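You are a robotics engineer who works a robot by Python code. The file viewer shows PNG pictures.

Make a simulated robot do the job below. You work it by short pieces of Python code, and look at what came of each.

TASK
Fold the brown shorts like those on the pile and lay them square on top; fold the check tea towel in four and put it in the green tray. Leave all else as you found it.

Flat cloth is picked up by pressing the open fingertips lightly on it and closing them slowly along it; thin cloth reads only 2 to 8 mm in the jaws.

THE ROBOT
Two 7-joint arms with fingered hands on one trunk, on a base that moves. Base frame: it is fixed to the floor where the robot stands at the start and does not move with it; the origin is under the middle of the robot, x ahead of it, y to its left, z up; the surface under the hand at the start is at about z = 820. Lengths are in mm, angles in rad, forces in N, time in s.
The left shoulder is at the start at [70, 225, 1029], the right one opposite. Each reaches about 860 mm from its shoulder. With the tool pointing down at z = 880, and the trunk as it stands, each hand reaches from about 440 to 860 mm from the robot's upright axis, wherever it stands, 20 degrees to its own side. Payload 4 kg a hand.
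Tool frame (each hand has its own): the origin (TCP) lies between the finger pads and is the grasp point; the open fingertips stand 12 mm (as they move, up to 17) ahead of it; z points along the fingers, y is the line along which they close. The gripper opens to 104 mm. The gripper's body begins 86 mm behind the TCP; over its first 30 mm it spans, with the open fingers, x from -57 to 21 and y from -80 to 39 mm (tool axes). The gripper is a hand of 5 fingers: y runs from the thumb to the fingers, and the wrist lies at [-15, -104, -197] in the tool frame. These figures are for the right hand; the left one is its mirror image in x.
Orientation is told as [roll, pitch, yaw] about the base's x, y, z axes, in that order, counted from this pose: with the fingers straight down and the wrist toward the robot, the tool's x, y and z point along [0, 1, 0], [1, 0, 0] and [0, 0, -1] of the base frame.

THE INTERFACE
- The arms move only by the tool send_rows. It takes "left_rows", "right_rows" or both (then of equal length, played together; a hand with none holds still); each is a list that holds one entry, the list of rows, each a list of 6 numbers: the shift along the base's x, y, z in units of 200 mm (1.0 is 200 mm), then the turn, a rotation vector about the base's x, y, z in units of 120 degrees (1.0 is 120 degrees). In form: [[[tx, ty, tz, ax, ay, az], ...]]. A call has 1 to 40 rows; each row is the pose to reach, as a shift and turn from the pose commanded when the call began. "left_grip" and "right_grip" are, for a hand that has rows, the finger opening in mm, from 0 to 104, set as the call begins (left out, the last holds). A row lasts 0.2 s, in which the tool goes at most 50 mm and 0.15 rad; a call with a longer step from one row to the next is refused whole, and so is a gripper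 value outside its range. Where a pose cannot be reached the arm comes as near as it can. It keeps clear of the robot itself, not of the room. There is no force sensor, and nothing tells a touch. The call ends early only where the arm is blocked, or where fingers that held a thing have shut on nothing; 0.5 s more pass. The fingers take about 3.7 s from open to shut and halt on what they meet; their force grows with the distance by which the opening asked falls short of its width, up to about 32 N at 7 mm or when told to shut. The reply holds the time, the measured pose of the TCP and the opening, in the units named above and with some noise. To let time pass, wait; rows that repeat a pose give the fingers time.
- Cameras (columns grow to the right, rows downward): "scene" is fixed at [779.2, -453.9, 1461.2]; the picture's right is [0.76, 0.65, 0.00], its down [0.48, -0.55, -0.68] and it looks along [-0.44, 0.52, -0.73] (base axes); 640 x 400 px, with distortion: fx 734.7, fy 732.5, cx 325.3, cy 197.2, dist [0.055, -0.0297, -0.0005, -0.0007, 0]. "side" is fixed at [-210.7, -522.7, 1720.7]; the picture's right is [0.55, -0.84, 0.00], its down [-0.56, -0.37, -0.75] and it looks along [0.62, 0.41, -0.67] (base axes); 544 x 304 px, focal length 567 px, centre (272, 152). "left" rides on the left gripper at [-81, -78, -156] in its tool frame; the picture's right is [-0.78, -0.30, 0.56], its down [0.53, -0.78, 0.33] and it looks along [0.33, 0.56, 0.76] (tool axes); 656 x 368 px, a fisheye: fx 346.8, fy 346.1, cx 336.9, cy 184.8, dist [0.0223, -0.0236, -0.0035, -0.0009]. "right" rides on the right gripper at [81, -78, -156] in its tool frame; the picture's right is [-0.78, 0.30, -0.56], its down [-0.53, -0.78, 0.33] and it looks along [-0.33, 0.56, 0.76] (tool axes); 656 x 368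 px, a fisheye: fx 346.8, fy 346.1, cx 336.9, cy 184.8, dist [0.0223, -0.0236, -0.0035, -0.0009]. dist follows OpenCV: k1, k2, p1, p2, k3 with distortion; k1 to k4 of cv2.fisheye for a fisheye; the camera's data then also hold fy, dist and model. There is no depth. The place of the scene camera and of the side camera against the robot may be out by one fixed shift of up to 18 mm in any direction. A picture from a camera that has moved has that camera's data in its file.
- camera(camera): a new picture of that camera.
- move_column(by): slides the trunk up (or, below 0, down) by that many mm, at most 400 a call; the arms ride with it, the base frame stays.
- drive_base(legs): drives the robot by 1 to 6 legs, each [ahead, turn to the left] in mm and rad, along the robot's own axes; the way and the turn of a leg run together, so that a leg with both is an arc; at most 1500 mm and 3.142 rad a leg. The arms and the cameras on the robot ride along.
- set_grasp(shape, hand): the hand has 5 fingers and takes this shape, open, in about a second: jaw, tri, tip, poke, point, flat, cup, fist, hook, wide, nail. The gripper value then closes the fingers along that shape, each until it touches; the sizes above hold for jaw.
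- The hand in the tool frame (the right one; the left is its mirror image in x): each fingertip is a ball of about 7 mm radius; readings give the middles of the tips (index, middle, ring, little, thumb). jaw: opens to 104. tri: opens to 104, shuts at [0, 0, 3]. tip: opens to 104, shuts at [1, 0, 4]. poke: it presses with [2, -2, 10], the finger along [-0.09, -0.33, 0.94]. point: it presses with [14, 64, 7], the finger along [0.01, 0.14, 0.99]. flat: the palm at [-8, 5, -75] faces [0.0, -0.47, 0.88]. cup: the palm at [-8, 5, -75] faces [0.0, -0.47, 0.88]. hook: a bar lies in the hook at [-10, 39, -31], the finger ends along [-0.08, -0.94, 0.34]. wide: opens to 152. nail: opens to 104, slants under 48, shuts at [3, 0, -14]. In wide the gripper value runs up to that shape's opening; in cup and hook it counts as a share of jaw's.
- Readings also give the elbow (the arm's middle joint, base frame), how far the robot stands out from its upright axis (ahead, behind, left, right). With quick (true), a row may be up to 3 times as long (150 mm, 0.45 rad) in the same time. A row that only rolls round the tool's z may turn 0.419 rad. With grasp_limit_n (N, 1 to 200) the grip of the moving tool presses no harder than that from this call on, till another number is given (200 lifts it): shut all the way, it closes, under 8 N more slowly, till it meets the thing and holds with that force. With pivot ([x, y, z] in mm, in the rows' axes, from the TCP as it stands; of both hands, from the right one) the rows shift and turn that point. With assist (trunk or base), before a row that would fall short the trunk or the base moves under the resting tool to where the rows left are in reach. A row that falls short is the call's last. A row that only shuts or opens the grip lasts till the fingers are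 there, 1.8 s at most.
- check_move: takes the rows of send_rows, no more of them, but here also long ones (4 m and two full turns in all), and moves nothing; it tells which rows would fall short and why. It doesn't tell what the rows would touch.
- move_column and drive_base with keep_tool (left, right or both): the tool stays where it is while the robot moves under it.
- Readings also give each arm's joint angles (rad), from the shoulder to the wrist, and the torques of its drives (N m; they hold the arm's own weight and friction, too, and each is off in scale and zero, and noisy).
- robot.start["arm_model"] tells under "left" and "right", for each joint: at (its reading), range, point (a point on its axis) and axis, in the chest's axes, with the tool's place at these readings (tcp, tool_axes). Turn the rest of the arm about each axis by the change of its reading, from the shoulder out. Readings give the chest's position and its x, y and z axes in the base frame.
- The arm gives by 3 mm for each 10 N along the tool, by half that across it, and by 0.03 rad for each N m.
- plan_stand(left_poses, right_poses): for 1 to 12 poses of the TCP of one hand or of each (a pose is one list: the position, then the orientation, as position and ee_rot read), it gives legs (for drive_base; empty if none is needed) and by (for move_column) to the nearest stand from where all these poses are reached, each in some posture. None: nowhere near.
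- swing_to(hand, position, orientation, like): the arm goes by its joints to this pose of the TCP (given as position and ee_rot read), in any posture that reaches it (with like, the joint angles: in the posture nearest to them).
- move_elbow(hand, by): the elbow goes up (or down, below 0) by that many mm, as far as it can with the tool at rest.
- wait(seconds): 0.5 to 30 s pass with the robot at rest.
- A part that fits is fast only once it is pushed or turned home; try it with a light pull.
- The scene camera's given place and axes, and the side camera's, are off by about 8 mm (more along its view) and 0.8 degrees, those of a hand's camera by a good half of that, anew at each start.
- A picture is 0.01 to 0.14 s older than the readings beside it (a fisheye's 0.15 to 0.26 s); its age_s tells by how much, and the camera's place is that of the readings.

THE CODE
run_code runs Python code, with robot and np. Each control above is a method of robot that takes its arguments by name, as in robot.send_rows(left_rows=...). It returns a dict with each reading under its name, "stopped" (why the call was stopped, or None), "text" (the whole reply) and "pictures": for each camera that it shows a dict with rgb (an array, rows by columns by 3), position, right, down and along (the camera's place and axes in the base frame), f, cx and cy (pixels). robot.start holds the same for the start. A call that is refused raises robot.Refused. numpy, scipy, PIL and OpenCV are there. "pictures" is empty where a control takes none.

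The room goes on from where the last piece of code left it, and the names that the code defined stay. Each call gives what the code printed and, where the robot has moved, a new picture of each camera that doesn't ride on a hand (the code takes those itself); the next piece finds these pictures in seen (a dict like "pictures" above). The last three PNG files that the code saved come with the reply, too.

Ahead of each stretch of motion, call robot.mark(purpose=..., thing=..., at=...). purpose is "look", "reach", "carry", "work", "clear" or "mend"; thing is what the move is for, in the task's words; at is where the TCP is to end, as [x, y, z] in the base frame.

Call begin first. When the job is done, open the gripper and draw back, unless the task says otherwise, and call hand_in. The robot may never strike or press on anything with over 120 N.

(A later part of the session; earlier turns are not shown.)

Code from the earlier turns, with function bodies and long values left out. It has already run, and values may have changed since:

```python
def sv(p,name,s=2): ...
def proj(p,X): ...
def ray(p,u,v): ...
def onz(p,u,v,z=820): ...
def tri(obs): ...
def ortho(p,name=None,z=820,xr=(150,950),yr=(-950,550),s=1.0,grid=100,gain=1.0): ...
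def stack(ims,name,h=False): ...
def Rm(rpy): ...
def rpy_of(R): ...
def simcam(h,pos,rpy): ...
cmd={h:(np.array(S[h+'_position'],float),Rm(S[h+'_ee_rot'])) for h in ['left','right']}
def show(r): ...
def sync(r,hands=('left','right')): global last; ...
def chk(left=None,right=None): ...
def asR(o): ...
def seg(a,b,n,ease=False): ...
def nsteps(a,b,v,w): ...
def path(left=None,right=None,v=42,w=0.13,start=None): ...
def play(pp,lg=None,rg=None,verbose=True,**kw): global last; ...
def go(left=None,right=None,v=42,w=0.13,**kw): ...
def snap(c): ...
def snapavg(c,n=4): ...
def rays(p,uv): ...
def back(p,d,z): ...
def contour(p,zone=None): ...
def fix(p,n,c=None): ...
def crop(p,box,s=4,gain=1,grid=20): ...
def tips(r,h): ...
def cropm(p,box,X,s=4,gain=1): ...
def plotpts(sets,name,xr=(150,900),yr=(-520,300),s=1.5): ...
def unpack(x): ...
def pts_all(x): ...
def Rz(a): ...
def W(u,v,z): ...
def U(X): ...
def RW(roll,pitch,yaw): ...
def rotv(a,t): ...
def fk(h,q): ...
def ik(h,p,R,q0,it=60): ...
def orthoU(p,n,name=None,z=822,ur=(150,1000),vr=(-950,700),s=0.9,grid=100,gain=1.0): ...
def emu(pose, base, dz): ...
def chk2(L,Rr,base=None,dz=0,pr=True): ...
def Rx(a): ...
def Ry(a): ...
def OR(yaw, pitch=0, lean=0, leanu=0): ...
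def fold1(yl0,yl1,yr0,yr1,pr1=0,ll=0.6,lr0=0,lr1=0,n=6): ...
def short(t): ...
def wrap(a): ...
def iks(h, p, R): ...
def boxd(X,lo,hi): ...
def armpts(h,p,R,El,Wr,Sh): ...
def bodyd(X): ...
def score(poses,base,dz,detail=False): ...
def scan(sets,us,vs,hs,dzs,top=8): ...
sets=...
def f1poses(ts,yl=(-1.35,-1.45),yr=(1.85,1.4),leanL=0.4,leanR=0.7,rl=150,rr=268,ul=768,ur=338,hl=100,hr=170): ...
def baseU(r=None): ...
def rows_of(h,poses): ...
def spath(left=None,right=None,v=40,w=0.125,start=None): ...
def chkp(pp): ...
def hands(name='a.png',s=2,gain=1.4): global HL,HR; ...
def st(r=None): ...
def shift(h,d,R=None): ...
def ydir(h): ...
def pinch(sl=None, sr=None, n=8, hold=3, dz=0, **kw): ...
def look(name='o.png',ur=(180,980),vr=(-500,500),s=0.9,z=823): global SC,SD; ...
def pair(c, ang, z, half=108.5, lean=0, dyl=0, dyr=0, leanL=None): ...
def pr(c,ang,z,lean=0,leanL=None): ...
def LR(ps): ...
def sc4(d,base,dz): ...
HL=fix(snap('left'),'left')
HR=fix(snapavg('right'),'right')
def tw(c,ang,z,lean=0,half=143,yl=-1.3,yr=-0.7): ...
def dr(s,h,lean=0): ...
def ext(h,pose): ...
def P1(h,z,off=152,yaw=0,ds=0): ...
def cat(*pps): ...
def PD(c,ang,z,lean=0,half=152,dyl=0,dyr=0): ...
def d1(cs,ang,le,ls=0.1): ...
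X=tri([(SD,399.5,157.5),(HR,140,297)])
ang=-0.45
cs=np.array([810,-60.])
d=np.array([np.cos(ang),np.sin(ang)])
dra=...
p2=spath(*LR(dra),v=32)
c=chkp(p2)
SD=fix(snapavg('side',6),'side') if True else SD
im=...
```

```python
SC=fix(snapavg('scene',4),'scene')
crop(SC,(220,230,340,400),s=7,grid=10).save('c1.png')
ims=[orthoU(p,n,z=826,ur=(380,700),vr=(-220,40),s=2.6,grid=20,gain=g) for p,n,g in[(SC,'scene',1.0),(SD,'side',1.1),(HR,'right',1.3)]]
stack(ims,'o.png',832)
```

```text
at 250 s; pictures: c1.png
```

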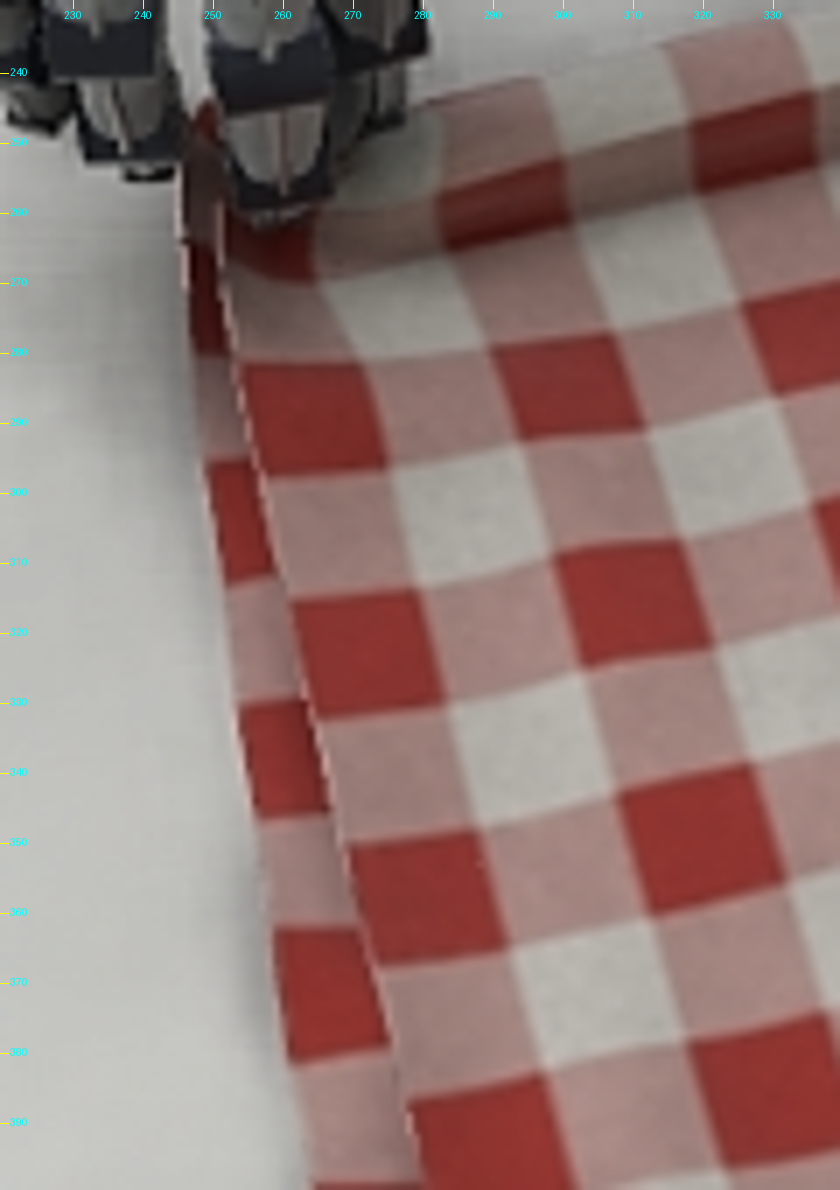

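```python
ims=[orthoU(p,n,z=826,ur=(380,700),vr=(-200,0),s=2.6,grid=20,gain=g) for p,n,g in[(SC,'scene',1.0),(SD,'side',1.1),(HR,'right',1.3)]]
stack(ims,'o3.png',832)
```

```text
at 250 s; pictures: o3.png
```

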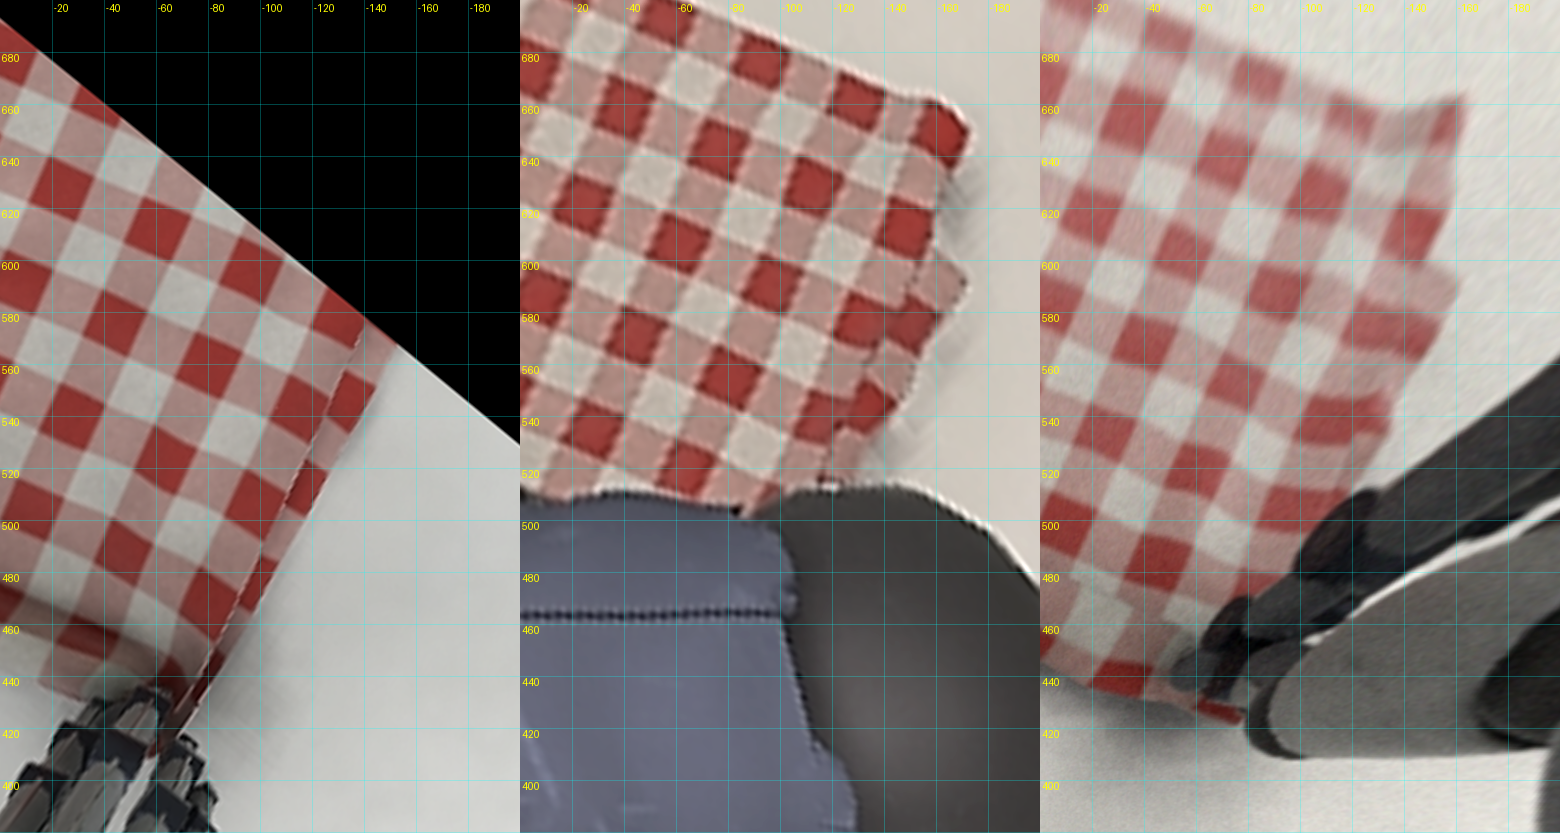

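```python
def PT(pl,pr_,hl,hr,ang,lean=0,yl=-1.3,yr=-0.7):
    a=tw(np.array([0,0.]),ang,821,lean,143,yl,yr)
    return {'left':(W(pl[0],pl[1],821+hl),a['left'][1]),'right':(W(pr_[0],pr_[1],821+hr),a['right'][1])}
dT=np.array([np.cos(-0.43),np.sin(-0.43)])
pl0=np.array([772,122.]); pr0=np.array([655,-130.])
for yl,yr in[(-1.3,-0.7),(-1.3,0.0),(-1.3,0.7),(-1.3,1.2),(-1.1,-0.3)]:
  for ln in(0,-0.3):
    sets=[PT(pl0,pr0,10,10,-0.43,0,yl,yr),PT(pl0-dT*140,pr0-dT*145,165,170,-0.45,ln/2,yl,yr),PT(pl0-dT*270,pr0-dT*298,228,228,-0.5,ln,yl,yr),PT(pl0-dT*26,pr0-dT*54,20,20,-0.5,0,yl,yr)]
    print(yl,yr,ln,[[ [round(sc4(s,b,dz)) for s in sets] for dz in(222,120)] for b in[(139.3,242.8,-0.233),(80,257,-0.233)]])
```

```text
Traceback (most recent call last):
  File "code92", line 9, in <module>
    print(yl,yr,ln,[[ [round(sc4(s,b,dz)) for s in sets] for dz in(222,120)] for b in[(139.3,242.8,-0.233),(80,257,-0.233)]])
                       ~~~~~^^^^^^^^^^^^^
TypeError: type tuple doesn't define __round__ method
at 250 s; pictures: none, as the robot has not moved
```

```python
print(sc4(sets[0],(139.3,242.8,-0.233),222))
def f1(x): return [int(v) for v in np.round(np.array(x,float).ravel())]
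for yl,yr in[(-1.3,-0.7),(-1.3,0.0),(-1.3,0.7),(-1.3,1.2)]:
  for ln in(0,-0.3):
    sets=[PT(pl0,pr0,10,10,-0.43,0,yl,yr),PT(pl0-dT*140,pr0-dT*145,165,170,-0.45,ln/2,yl,yr),PT(pl0-dT*270,pr0-dT*298,228,228,-0.5,ln,yl,yr),PT(pl0-dT*26,pr0-dT*54,20,20,-0.5,0,yl,yr)]
    print(yl,yr,ln)
    for b in[(139.3,242.8,-0.233),(80,257,-0.233)]:
        for dz in(222,120): print('    ',b,dz,[f1(sc4(s,b,dz)) for s in sets])
```

```text
(53, 53, 103, 117)
-1.3 -0.7 0
     (139.3, 242.8, -0.233) 222 [[53, 53, 103, 117], [57, 111, 57, 119], [-29, 62, -29, 119], [72, 72, 103, 119]]
     (139.3, 242.8, -0.233) 120 [[77, 77, 109, 117], [54, 111, 54, 119], [-14, 72, -14, 119], [84, 84, 89, 119]]
     (80, 257, -0.233) 222 [[-300], [79, 102, 79, 119], [6, 108, 6, 119], [-300]]
     (80, 257, -0.233) 120 [[-300], [80, 103, 80, 119], [18, 117, 18, 119], [4, 4, 103, 119]]
-1.3 -0.7 -0.3
     (139.3, 242.8, -0.233) 222 [[53, 53, 103, 117], [75, 106, 75, 119], [0, 106, 0, 118], [72, 72, 103, 119]]
     (139.3, 242.8, -0.233) 120 [[77, 77, 109, 117], [74, 107, 74, 119], [18, 115, 18, 118], [84, 84, 89, 119]]
     (80, 257, -0.233) 222 [[-300], [82, 96, 82, 119], [39, 114, 39, 118], [-300]]
     (80, 257, -0.233) 120 [[-300], [82, 97, 82, 119], [54, 112, 54, 118], [4, 4, 103, 119]]
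-1.3 0.0 0
     (139.3, 242.8, -0.233) 222 [[53, 53, 117, 161], [29, 111, 29, 163], [-69, 62, -69, 166], [72, 72, 121, 166]]
     (139.3, 242.8, -0.233) 120 [[77, 77, 124, 161], [25, 111, 25, 163], [-48, 72, -48, 166], [84, 84, 101, 166]]
     (80, 257, -0.233) 222 [[-300], [71, 102, 71, 163], [-31, 108, -31, 166], [-300]]
     (80, 257, -0.233) 120 [[-300], [68, 103, 68, 163], [-16, 117, -16, 166], [4, 4, 121, 166]]
-1.3 0.0 -0.3
     (139.3, 242.8, -0.233) 222 [[53, 53, 117, 161], [47, 106, 47, 163], [-34, 106, -34, 165], [72, 72, 121, 166]]
     (139.3, 242.8, -0.233) 120 [[77, 77, 124, 161], [47, 107, 47, 163], [-11, 115, -11, 165], [84, 84, 101, 166]]
     (80, 257, -0.233) 222 [[-300], [91, 96, 91, 163], [6, 114, 6, 165], [-300]]
     (80, 257, -0.233) 120 [[-300], [92, 97, 92, 163], [25, 112, 25, 165], [4, 4, 121, 166]]
-1.3 0.7 0
     (139.3, 242.8, -0.233) 222 [[53, 53, 123, 208], [45, 111, 45, 208], [-64, 62, -64, 210], [72, 72, 129, 210]]
     (139.3, 242.8, -0.233) 120 [[77, 77, 130, 208], [42, 111, 42, 208], [-45, 72, -45, 210], [84, 84, 117, 210]]
     (80, 257, -0.233) 222 [[-300], [88, 102, 88, 208], [-25, 108, -25, 210], [-300]]
     (80, 257, -0.233) 120 [[-300], [85, 103, 85, 208], [-10, 117, -10, 210], [4, 4, 128, 210]]
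-1.3 0.7 -0.3
     (139.3, 242.8, -0.233) 222 [[53, 53, 123, 208], [65, 106, 65, 208], [-25, 106, -25, 210], [72, 72, 129, 210]]
     (139.3, 242.8, -0.233) 120 [[77, 77, 130, 208], [64, 107, 64, 208], [-6, 115, -6, 210], [84, 84, 117, 210]]
     (80, 257, -0.233) 222 [[-300], [96, 96, 110, 208], [16, 114, 16, 210], [-300]]
     (80, 257, -0.233) 120 [[-300], [97, 97, 109, 208], [31, 112, 31, 210], [4, 4, 128, 210]]
-1.3 1.2 0
     (139.3, 242.8, -0.233) 222 [[53, 53, 119, 204], [78, 111, 78, 204], [-35, 62, -35, 206], [72, 72, 128, 206]]
     (139.3, 242.8, -0.233) 120 [[77, 77, 127, 204], [75, 111, 75, 204], [-19, 72, -19, 206], [84, 84, 134, 206]]
     (80, 257, -0.233) 222 [[-300], [102, 102, 123, 204], [4, 108, 4, 206], [-300]]
     (80, 257, -0.233) 120 [[-300], [103, 103, 121, 204], [17, 117, 17, 206], [4, 4, 126, 206]]
-1.3 1.2 -0.3
     (139.3, 242.8, -0.233) 222 [[53, 53, 119, 204], [100, 106, 100, 204], [4, 106, 4, 206], [72, 72, 128, 206]]
     (139.3, 242.8, -0.233) 120 [[77, 77, 127, 204], [98, 107, 98, 204], [16, 115, 16, 206], [84, 84, 134, 206]]
     (80, 257, -0.233) 222 [[-300], [96, 96, 134, 204], [45, 114, 45, 206], [-300]]
     (80, 257, -0.233) 120 [[-300], [97, 97, 134, 204], [55, 112, 55, 206], [4, 4, 126, 206]]
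at 250 s; pictures: none, as the robot has not moved
```

```python
def PH(h,p,hh,yaw,lean=0,ang=-0.43):
    # lean about the line across heading ang
    a=tw(np.array([0,0.]),ang,821,lean,143,yaw,yaw)
    return (W(p[0],p[1],821+hh),a[h][1])
robot.mark(purpose="clear",thing="check tea towel",at=[float(x) for x in cmd['right'][0]])
l0,r0=cmd['left'],cmd['right']
pp={'left':[l0]*5,'right':[r0]*5}
play(pp,lg=38,rg=38,verbose=False); st()
up=lambda p,dz:(p[0]+np.array([0,0,dz])+ (W(-0.9*8,0.435*8,0)-W(0,0,0)),p[1])
tl=PH('left',pl0-dT*10,190,-1.3); tr=PH('right',pr0-dT*10,190,1.2)
pp=spath([up(l0,45),tl],[up(r0,45),tr])
c=chkp(pp); print(len(pp['left']),c)
hands()
```

```text
left U [568.8 227.4 846.5] grip 38.4 tipsU [[589.3, 210.5, 851.6], [596.6, 225.8, 851.2], [547.4, 237.7, 834.9]] tq [10.81, 3.61, 3.66, 4.87, -0.98, 0.48, 0.06]
right U [434.3 -49.9 845.5] grip 37.2 tipsU [[460.0, -56.0, 851.1], [452.5, -70.4, 850.8], [412.3, -39.1, 833.0]] tq [4.87, 2.62, 2.57, 4.57, -0.59, -0.67, 0.09]
12 right hand would fall short: row 2, 3, 4, 5, 6, 7, 8, 9, 10 (row 2: joint 4 at its end (1 is at the shoulder); short by 14.0 mm and 0.052 rad
at 252 s; pictures: scene, side, a.png
```

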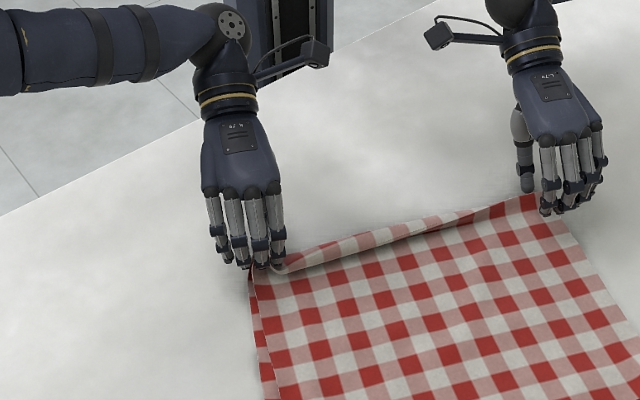

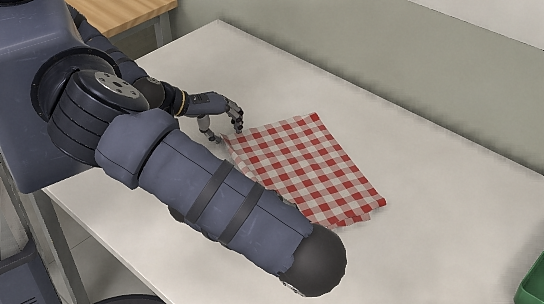

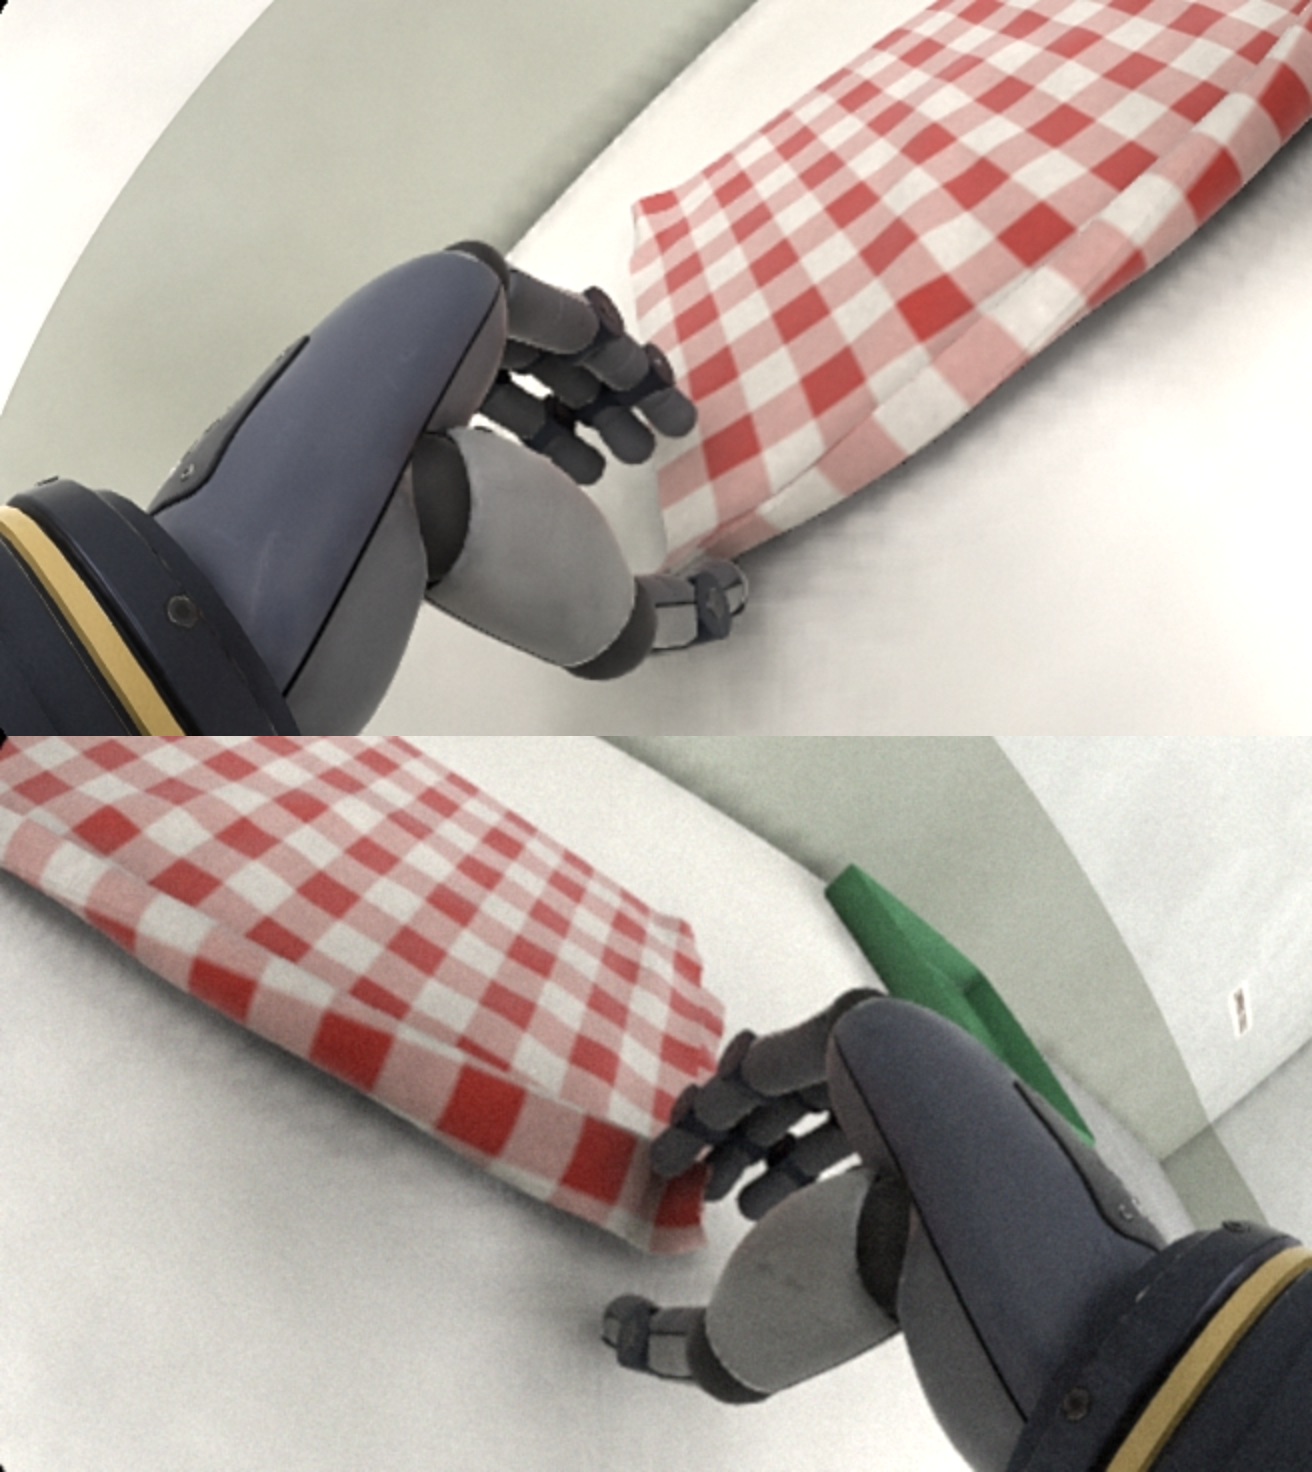

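```python
m=PD(cs-d*342,ang,821+70,0.1,half=154)
pp=spath([m['left'],tl],[m['right'],tr])
c=chkp(pp); print(len(pp['left']),c)
if 'every row' in c:
    robot.mark(purpose="mend",thing="check tea towel",at=[float(x) for x in PH('right',pr0,10,1.2)[0]])
    play(pp); look(); hands()
```

```text
13 right hand would fall short: row 3, 4, 5, 6, 7 (row 3: joint 4 at its end (1 is at the shoulder); short by 15.0 mm and 0.087 rad
at 252 s; pictures: scene, side
```

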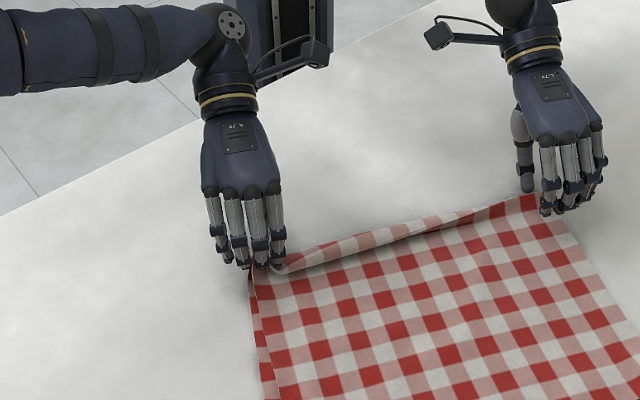

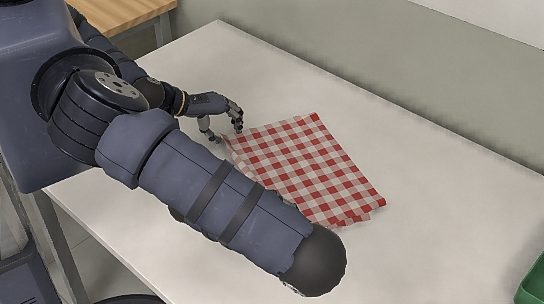

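```python
for h1,l1,h2 in[(62,0.1,95),(60,0.0,90),(58,-0.1,85)]:
    m=PD(cs-d*340,ang,821+h1,l1,half=154)
    mr=PH('right',np.array([545,-95.]),h2,0.5,-0.1)
    ml=PH('left',np.array([660,180.]),130,-0.6,0.0)
    pp=spath([m['left'],ml,tl],[m['right'],mr,tr])
    c=chkp(pp); print(len(pp['left']),c)
    if 'every row' in c: break
print([np.round(U(p[0])) for p in pp['right']])
if 'every row' in c:
    robot.mark(purpose="mend",thing="check tea towel",at=[float(x) for x in PH('right',pr0,10,1.2)[0]])
    play(pp); look(); hands()
```

```text
13 every row is in reach
[array([436., -50., 866.]), array([437., -51., 882.]), array([445., -54., 891.]), array([465., -63., 897.]), array([492., -74., 902.]), array([520., -86., 908.]), array([544., -95., 916.]), array([ 563., -101.,  926.]), array([ 581., -107.,  939.]), array([ 599., -113.,  954.]), array([ 615., -118.,  972.]), array([ 631., -122.,  991.]), array([ 646., -126., 1011.])]
left [772.4, -5.4, 1012.6] [-0.005, -0.007, -1.903] grip 38.4 q [1.325, 0.304, -1.201, 1.011, 1.721, -1.269, -0.909] elb [650.0, 346.0, 1180.0]
right [613.9, -233.1, 1012.4] [0.007, -0.007, 0.597] grip 37.2 q [1.635, 0.998, -1.791, 1.592, 1.944, -0.824, -0.565] elb [231.0, -343.0, 1260.0]
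t 255.4 stopped None base [178.5, 215.5, -0.404] chest [178.1, 212.9, 1251.3]
at 255 s; pictures: scene, side, o.png, a.png
```

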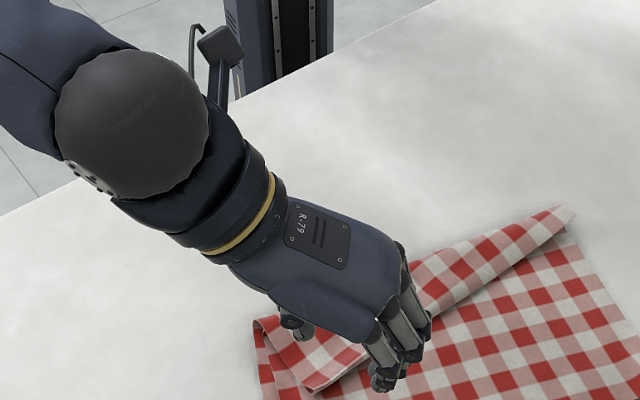

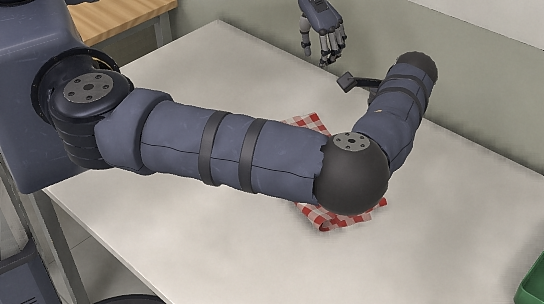

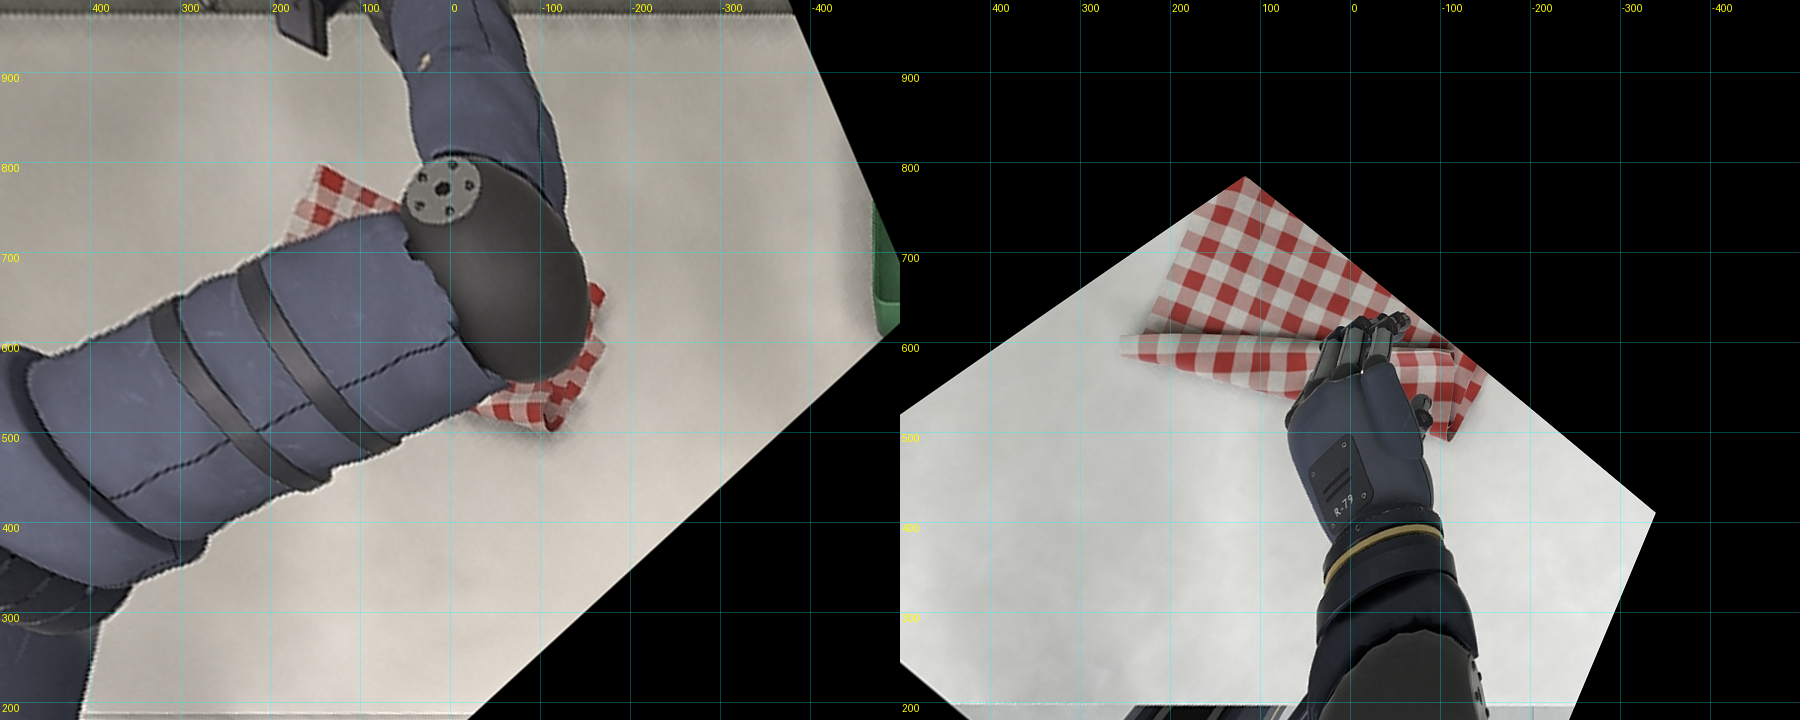

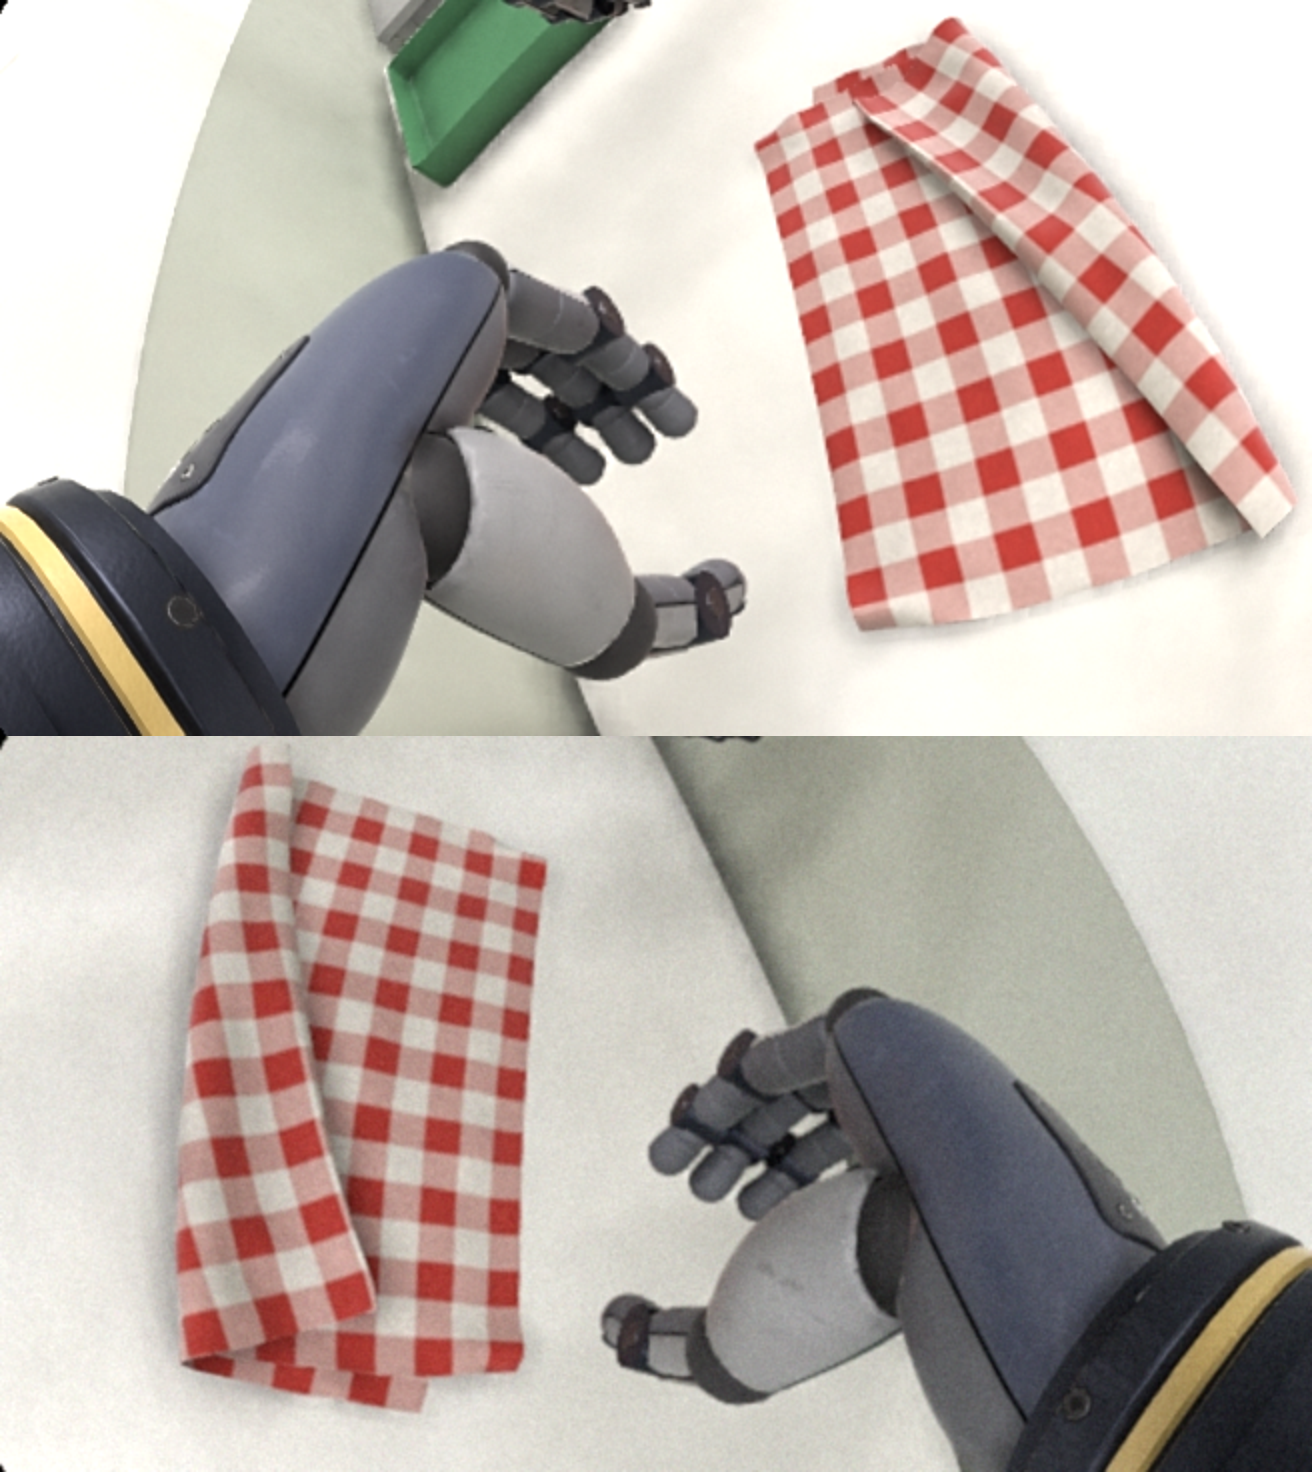

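```python
HL=fix(snapavg('left',5),'left'); HR=fix(snapavg('right',5),'right')
ims=[orthoU(p,n,z=824,ur=(470,830),vr=(-210,270),s=1.9,grid=50,gain=g) for p,n,g in[(HL,'left',0.95),(HR,'right',1.15)]]
stack(ims,'o3.png',684)
crop(HL,(390,150,656,330),s=6,gain=1.0,grid=20).save('c1.png')
crop(HR,(130,0,300,360),s=4,gain=1.2,grid=20).save('c2.png')
```

```text
at 255 s; pictures: o3.png, c1.png, c2.png
```

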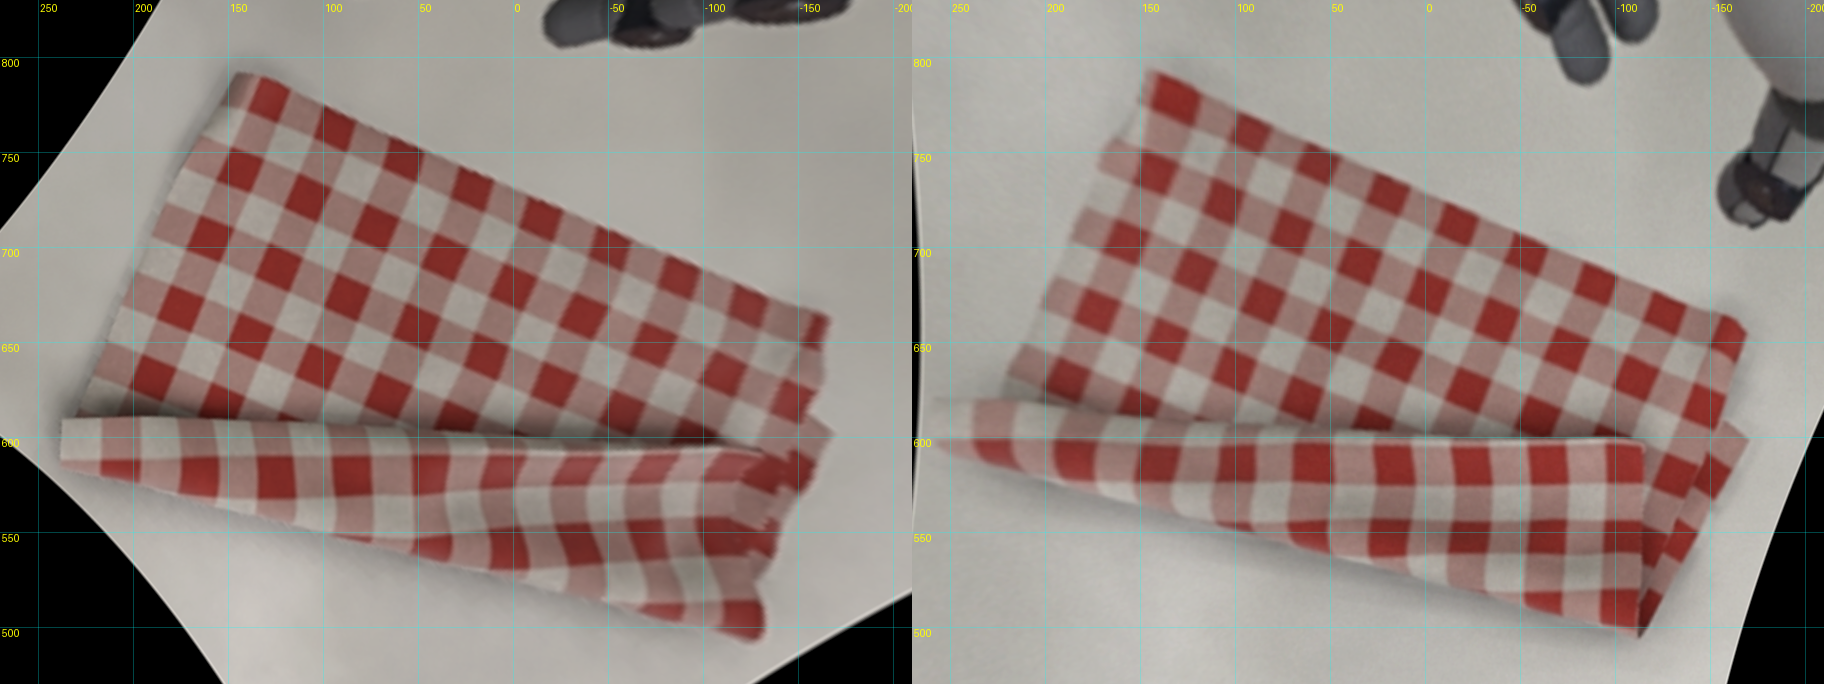

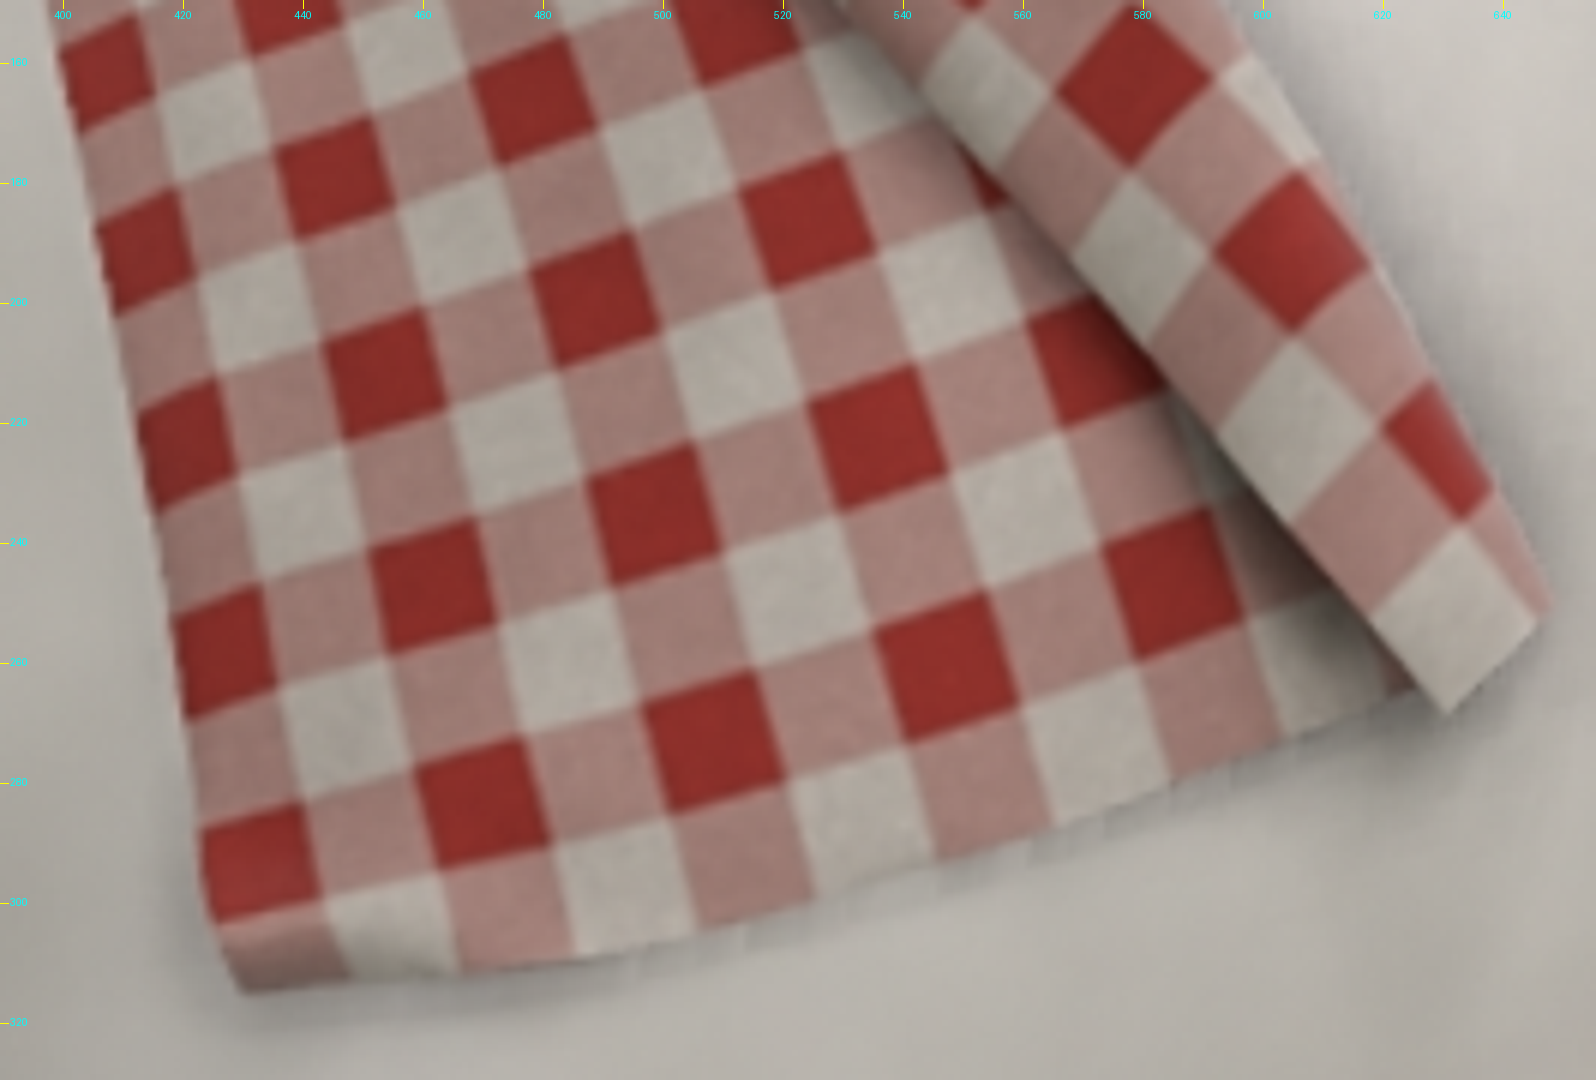

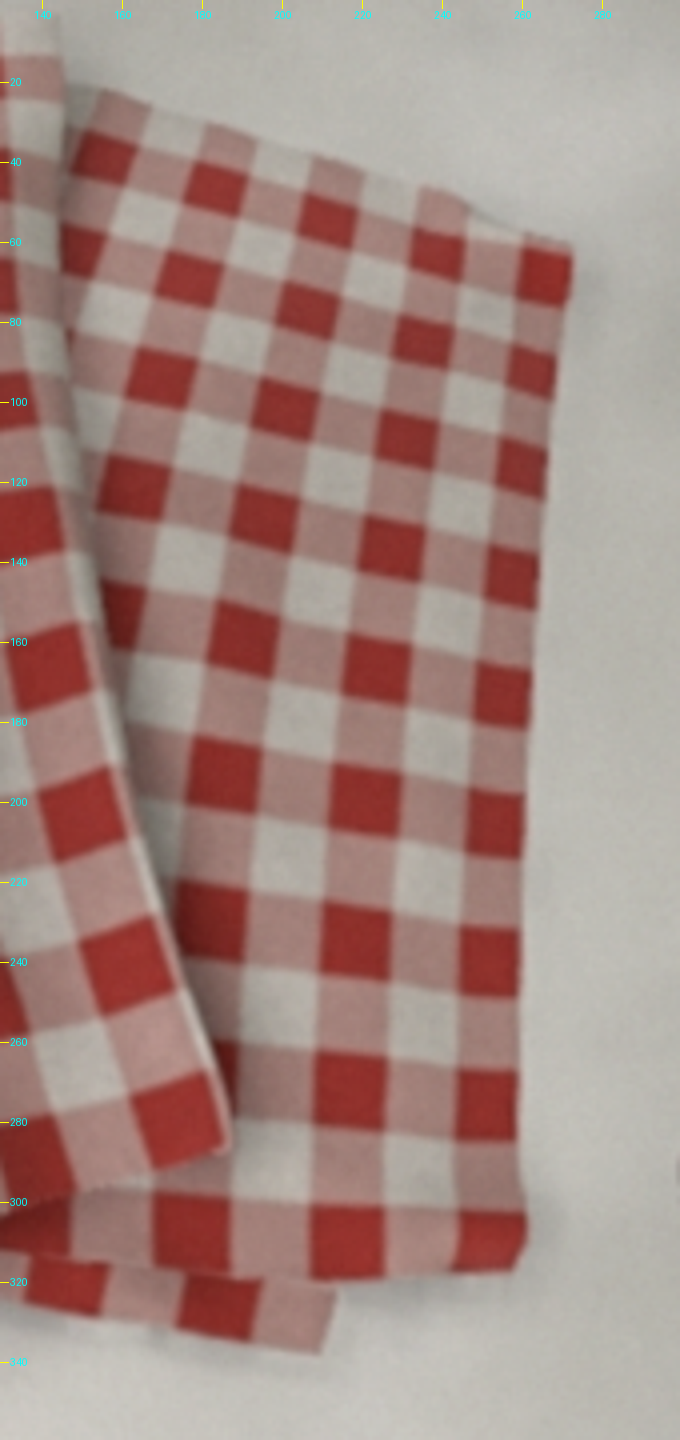

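```python
AT=-0.398
pl0=np.array([765,108.5]); pr0=np.array([661.2,-120.3])
def P2(h,p,hh,ang,lean=0): return PH(h,p,hh,{'left':-1.45,'right':1.4}[h],lean,ang)
nT=np.array([-np.sin(AT),np.cos(AT)]); dT=np.array([np.cos(AT),np.sin(AT)])
pl1=pl0-nT*19; pr1=pr0+nT*19; cm=(pl1+pr1)/2
offs={'left':np.array([(pl1-cm)@dT,(pl1-cm)@nT]),'right':np.array([(pr1-cm)@dT,(pr1-cm)@nT])}
print(cm,offs)
def HP(c,hh,ang,lean=0):
    d_=np.array([np.cos(ang),np.sin(ang)]); n_=np.array([-d_[1],d_[0]])
    return {h:P2(h,np.array(c)+d_*offs[h][0]+n_*offs[h][1],hh,ang,lean) for h in offs}
AB=-0.505; dB=np.array([np.cos(AB),np.sin(AB)]); nB=np.array([-dB[1],dB[0]])
cf=np.array([600,-170.])+nB*(49+19+106.5)-dB*15.5; print('final centre',cf)
sets=[{'left':P2('left',pl0,10,AT),'right':P2('right',pr0,10,AT)},HP(cm-dT*50,120,-0.42),HP(cf-dB*60,260,-0.48,-0.1),HP(cf-dB*105,372,AB,-0.2),HP(cf-dB*245,243,AB,-0.3),HP(cf-dB*120,125,AB,-0.15),HP(cf,20,AB)]
for b in[(139.3,242.8,-0.233),(110,250,-0.233)]:
    for dz in(160,120,80,40): print(b,dz,[f1(sc4(s,b,dz))[:3] for s in sets])
```

```text
[713.1  -5.9] {'left': array([  3.50476093, 106.57343131]), 'right': array([  -3.50476093, -106.57343131])}
final centre [670.85919398  -9.78303889]
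(139.3, 242.8, -0.233) 160 [[65, 65, 120], [86, 86, 130], [85, 85, 135], [81, 81, 122], [26, 111, 26], [92, 96, 92], [66, 66, 129]]
(139.3, 242.8, -0.233) 120 [[70, 70, 122], [87, 87, 130], [83, 83, 133], [75, 75, 110], [35, 110, 35], [90, 97, 90], [70, 70, 131]]
(139.3, 242.8, -0.233) 80 [[74, 74, 124], [86, 86, 130], [79, 79, 131], [62, 62, 98], [46, 108, 46], [91, 96, 91], [73, 73, 132]]
(139.3, 242.8, -0.233) 40 [[76, 76, 125], [85, 85, 129], [75, 75, 121], [47, 47, 84], [61, 99, 61], [95, 95, 95], [74, 74, 133]]
(110, 250, -0.233) 160 [[-300], [78, 78, 126], [78, 78, 131], [74, 74, 119], [47, 108, 47], [91, 91, 115], [35, 35, 124]]
(110, 250, -0.233) 120 [[-300], [79, 79, 126], [76, 76, 130], [66, 66, 107], [54, 107, 54], [92, 92, 113], [57, 57, 126]]
(110, 250, -0.233) 80 [[34, 34, 118], [79, 79, 126], [71, 71, 127], [51, 51, 93], [65, 105, 65], [92, 92, 114], [61, 61, 128]]
(110, 250, -0.233) 40 [[49, 49, 120], [78, 78, 125], [65, 65, 117], [22, 22, 79], [80, 101, 80], [91, 91, 118], [63, 63, 129]]
at 255 s; pictures: none, as the robot has not moved
```

```python
robot.mark(purpose="mend",thing="check tea towel",at=[float(x) for x in sets[0]['right'][0]])
r=robot.move_column(by=-80); sync(r)
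a={h:P2(h,p,32,AT) for h,p in(('left',pl0),('right',pr0))}
b={h:P2(h,p,9.5,AT) for h,p in(('left',pl0),('right',pr0))}
pp=path(*LR([a]),v=40); c=chkp(cat(pp,path(*LR([b]),v=8,start=a))); print(c)
if 'every row' in c:
    play(pp,verbose=False); st(); hands()
    ims=[orthoU(p,n,z=823,ur=(590,850),vr=vr,s=3,grid=20,gain=g) for p,n,g,vr in[(HL,'left',0.95,(-20,220)),(HR,'right',1.15,(-220,20))]]
    stack(ims,'o3.png',780)
```

```text
every row is in reach
left U [764.6 109.  852.7] grip 38.4 tipsU [[751.5, 85.7, 848.6], [767.8, 81.3, 848.3], [771.7, 134.4, 850.0]] tq [22.73, 0.1, 4.08, 3.21, 0.57, 0.71, 0.19]
right U [ 661.3 -120.2  852.9] grip 37.2 tipsU [[670.5, -95.1, 849.2], [683.9, -104.2, 849.2], [646.6, -143.2, 849.6]] tq [10.87, 0.44, 6.04, 0.78, 0.34, 0.4, 0.14]
at 258 s; pictures: scene, side, a.png, o3.png
```

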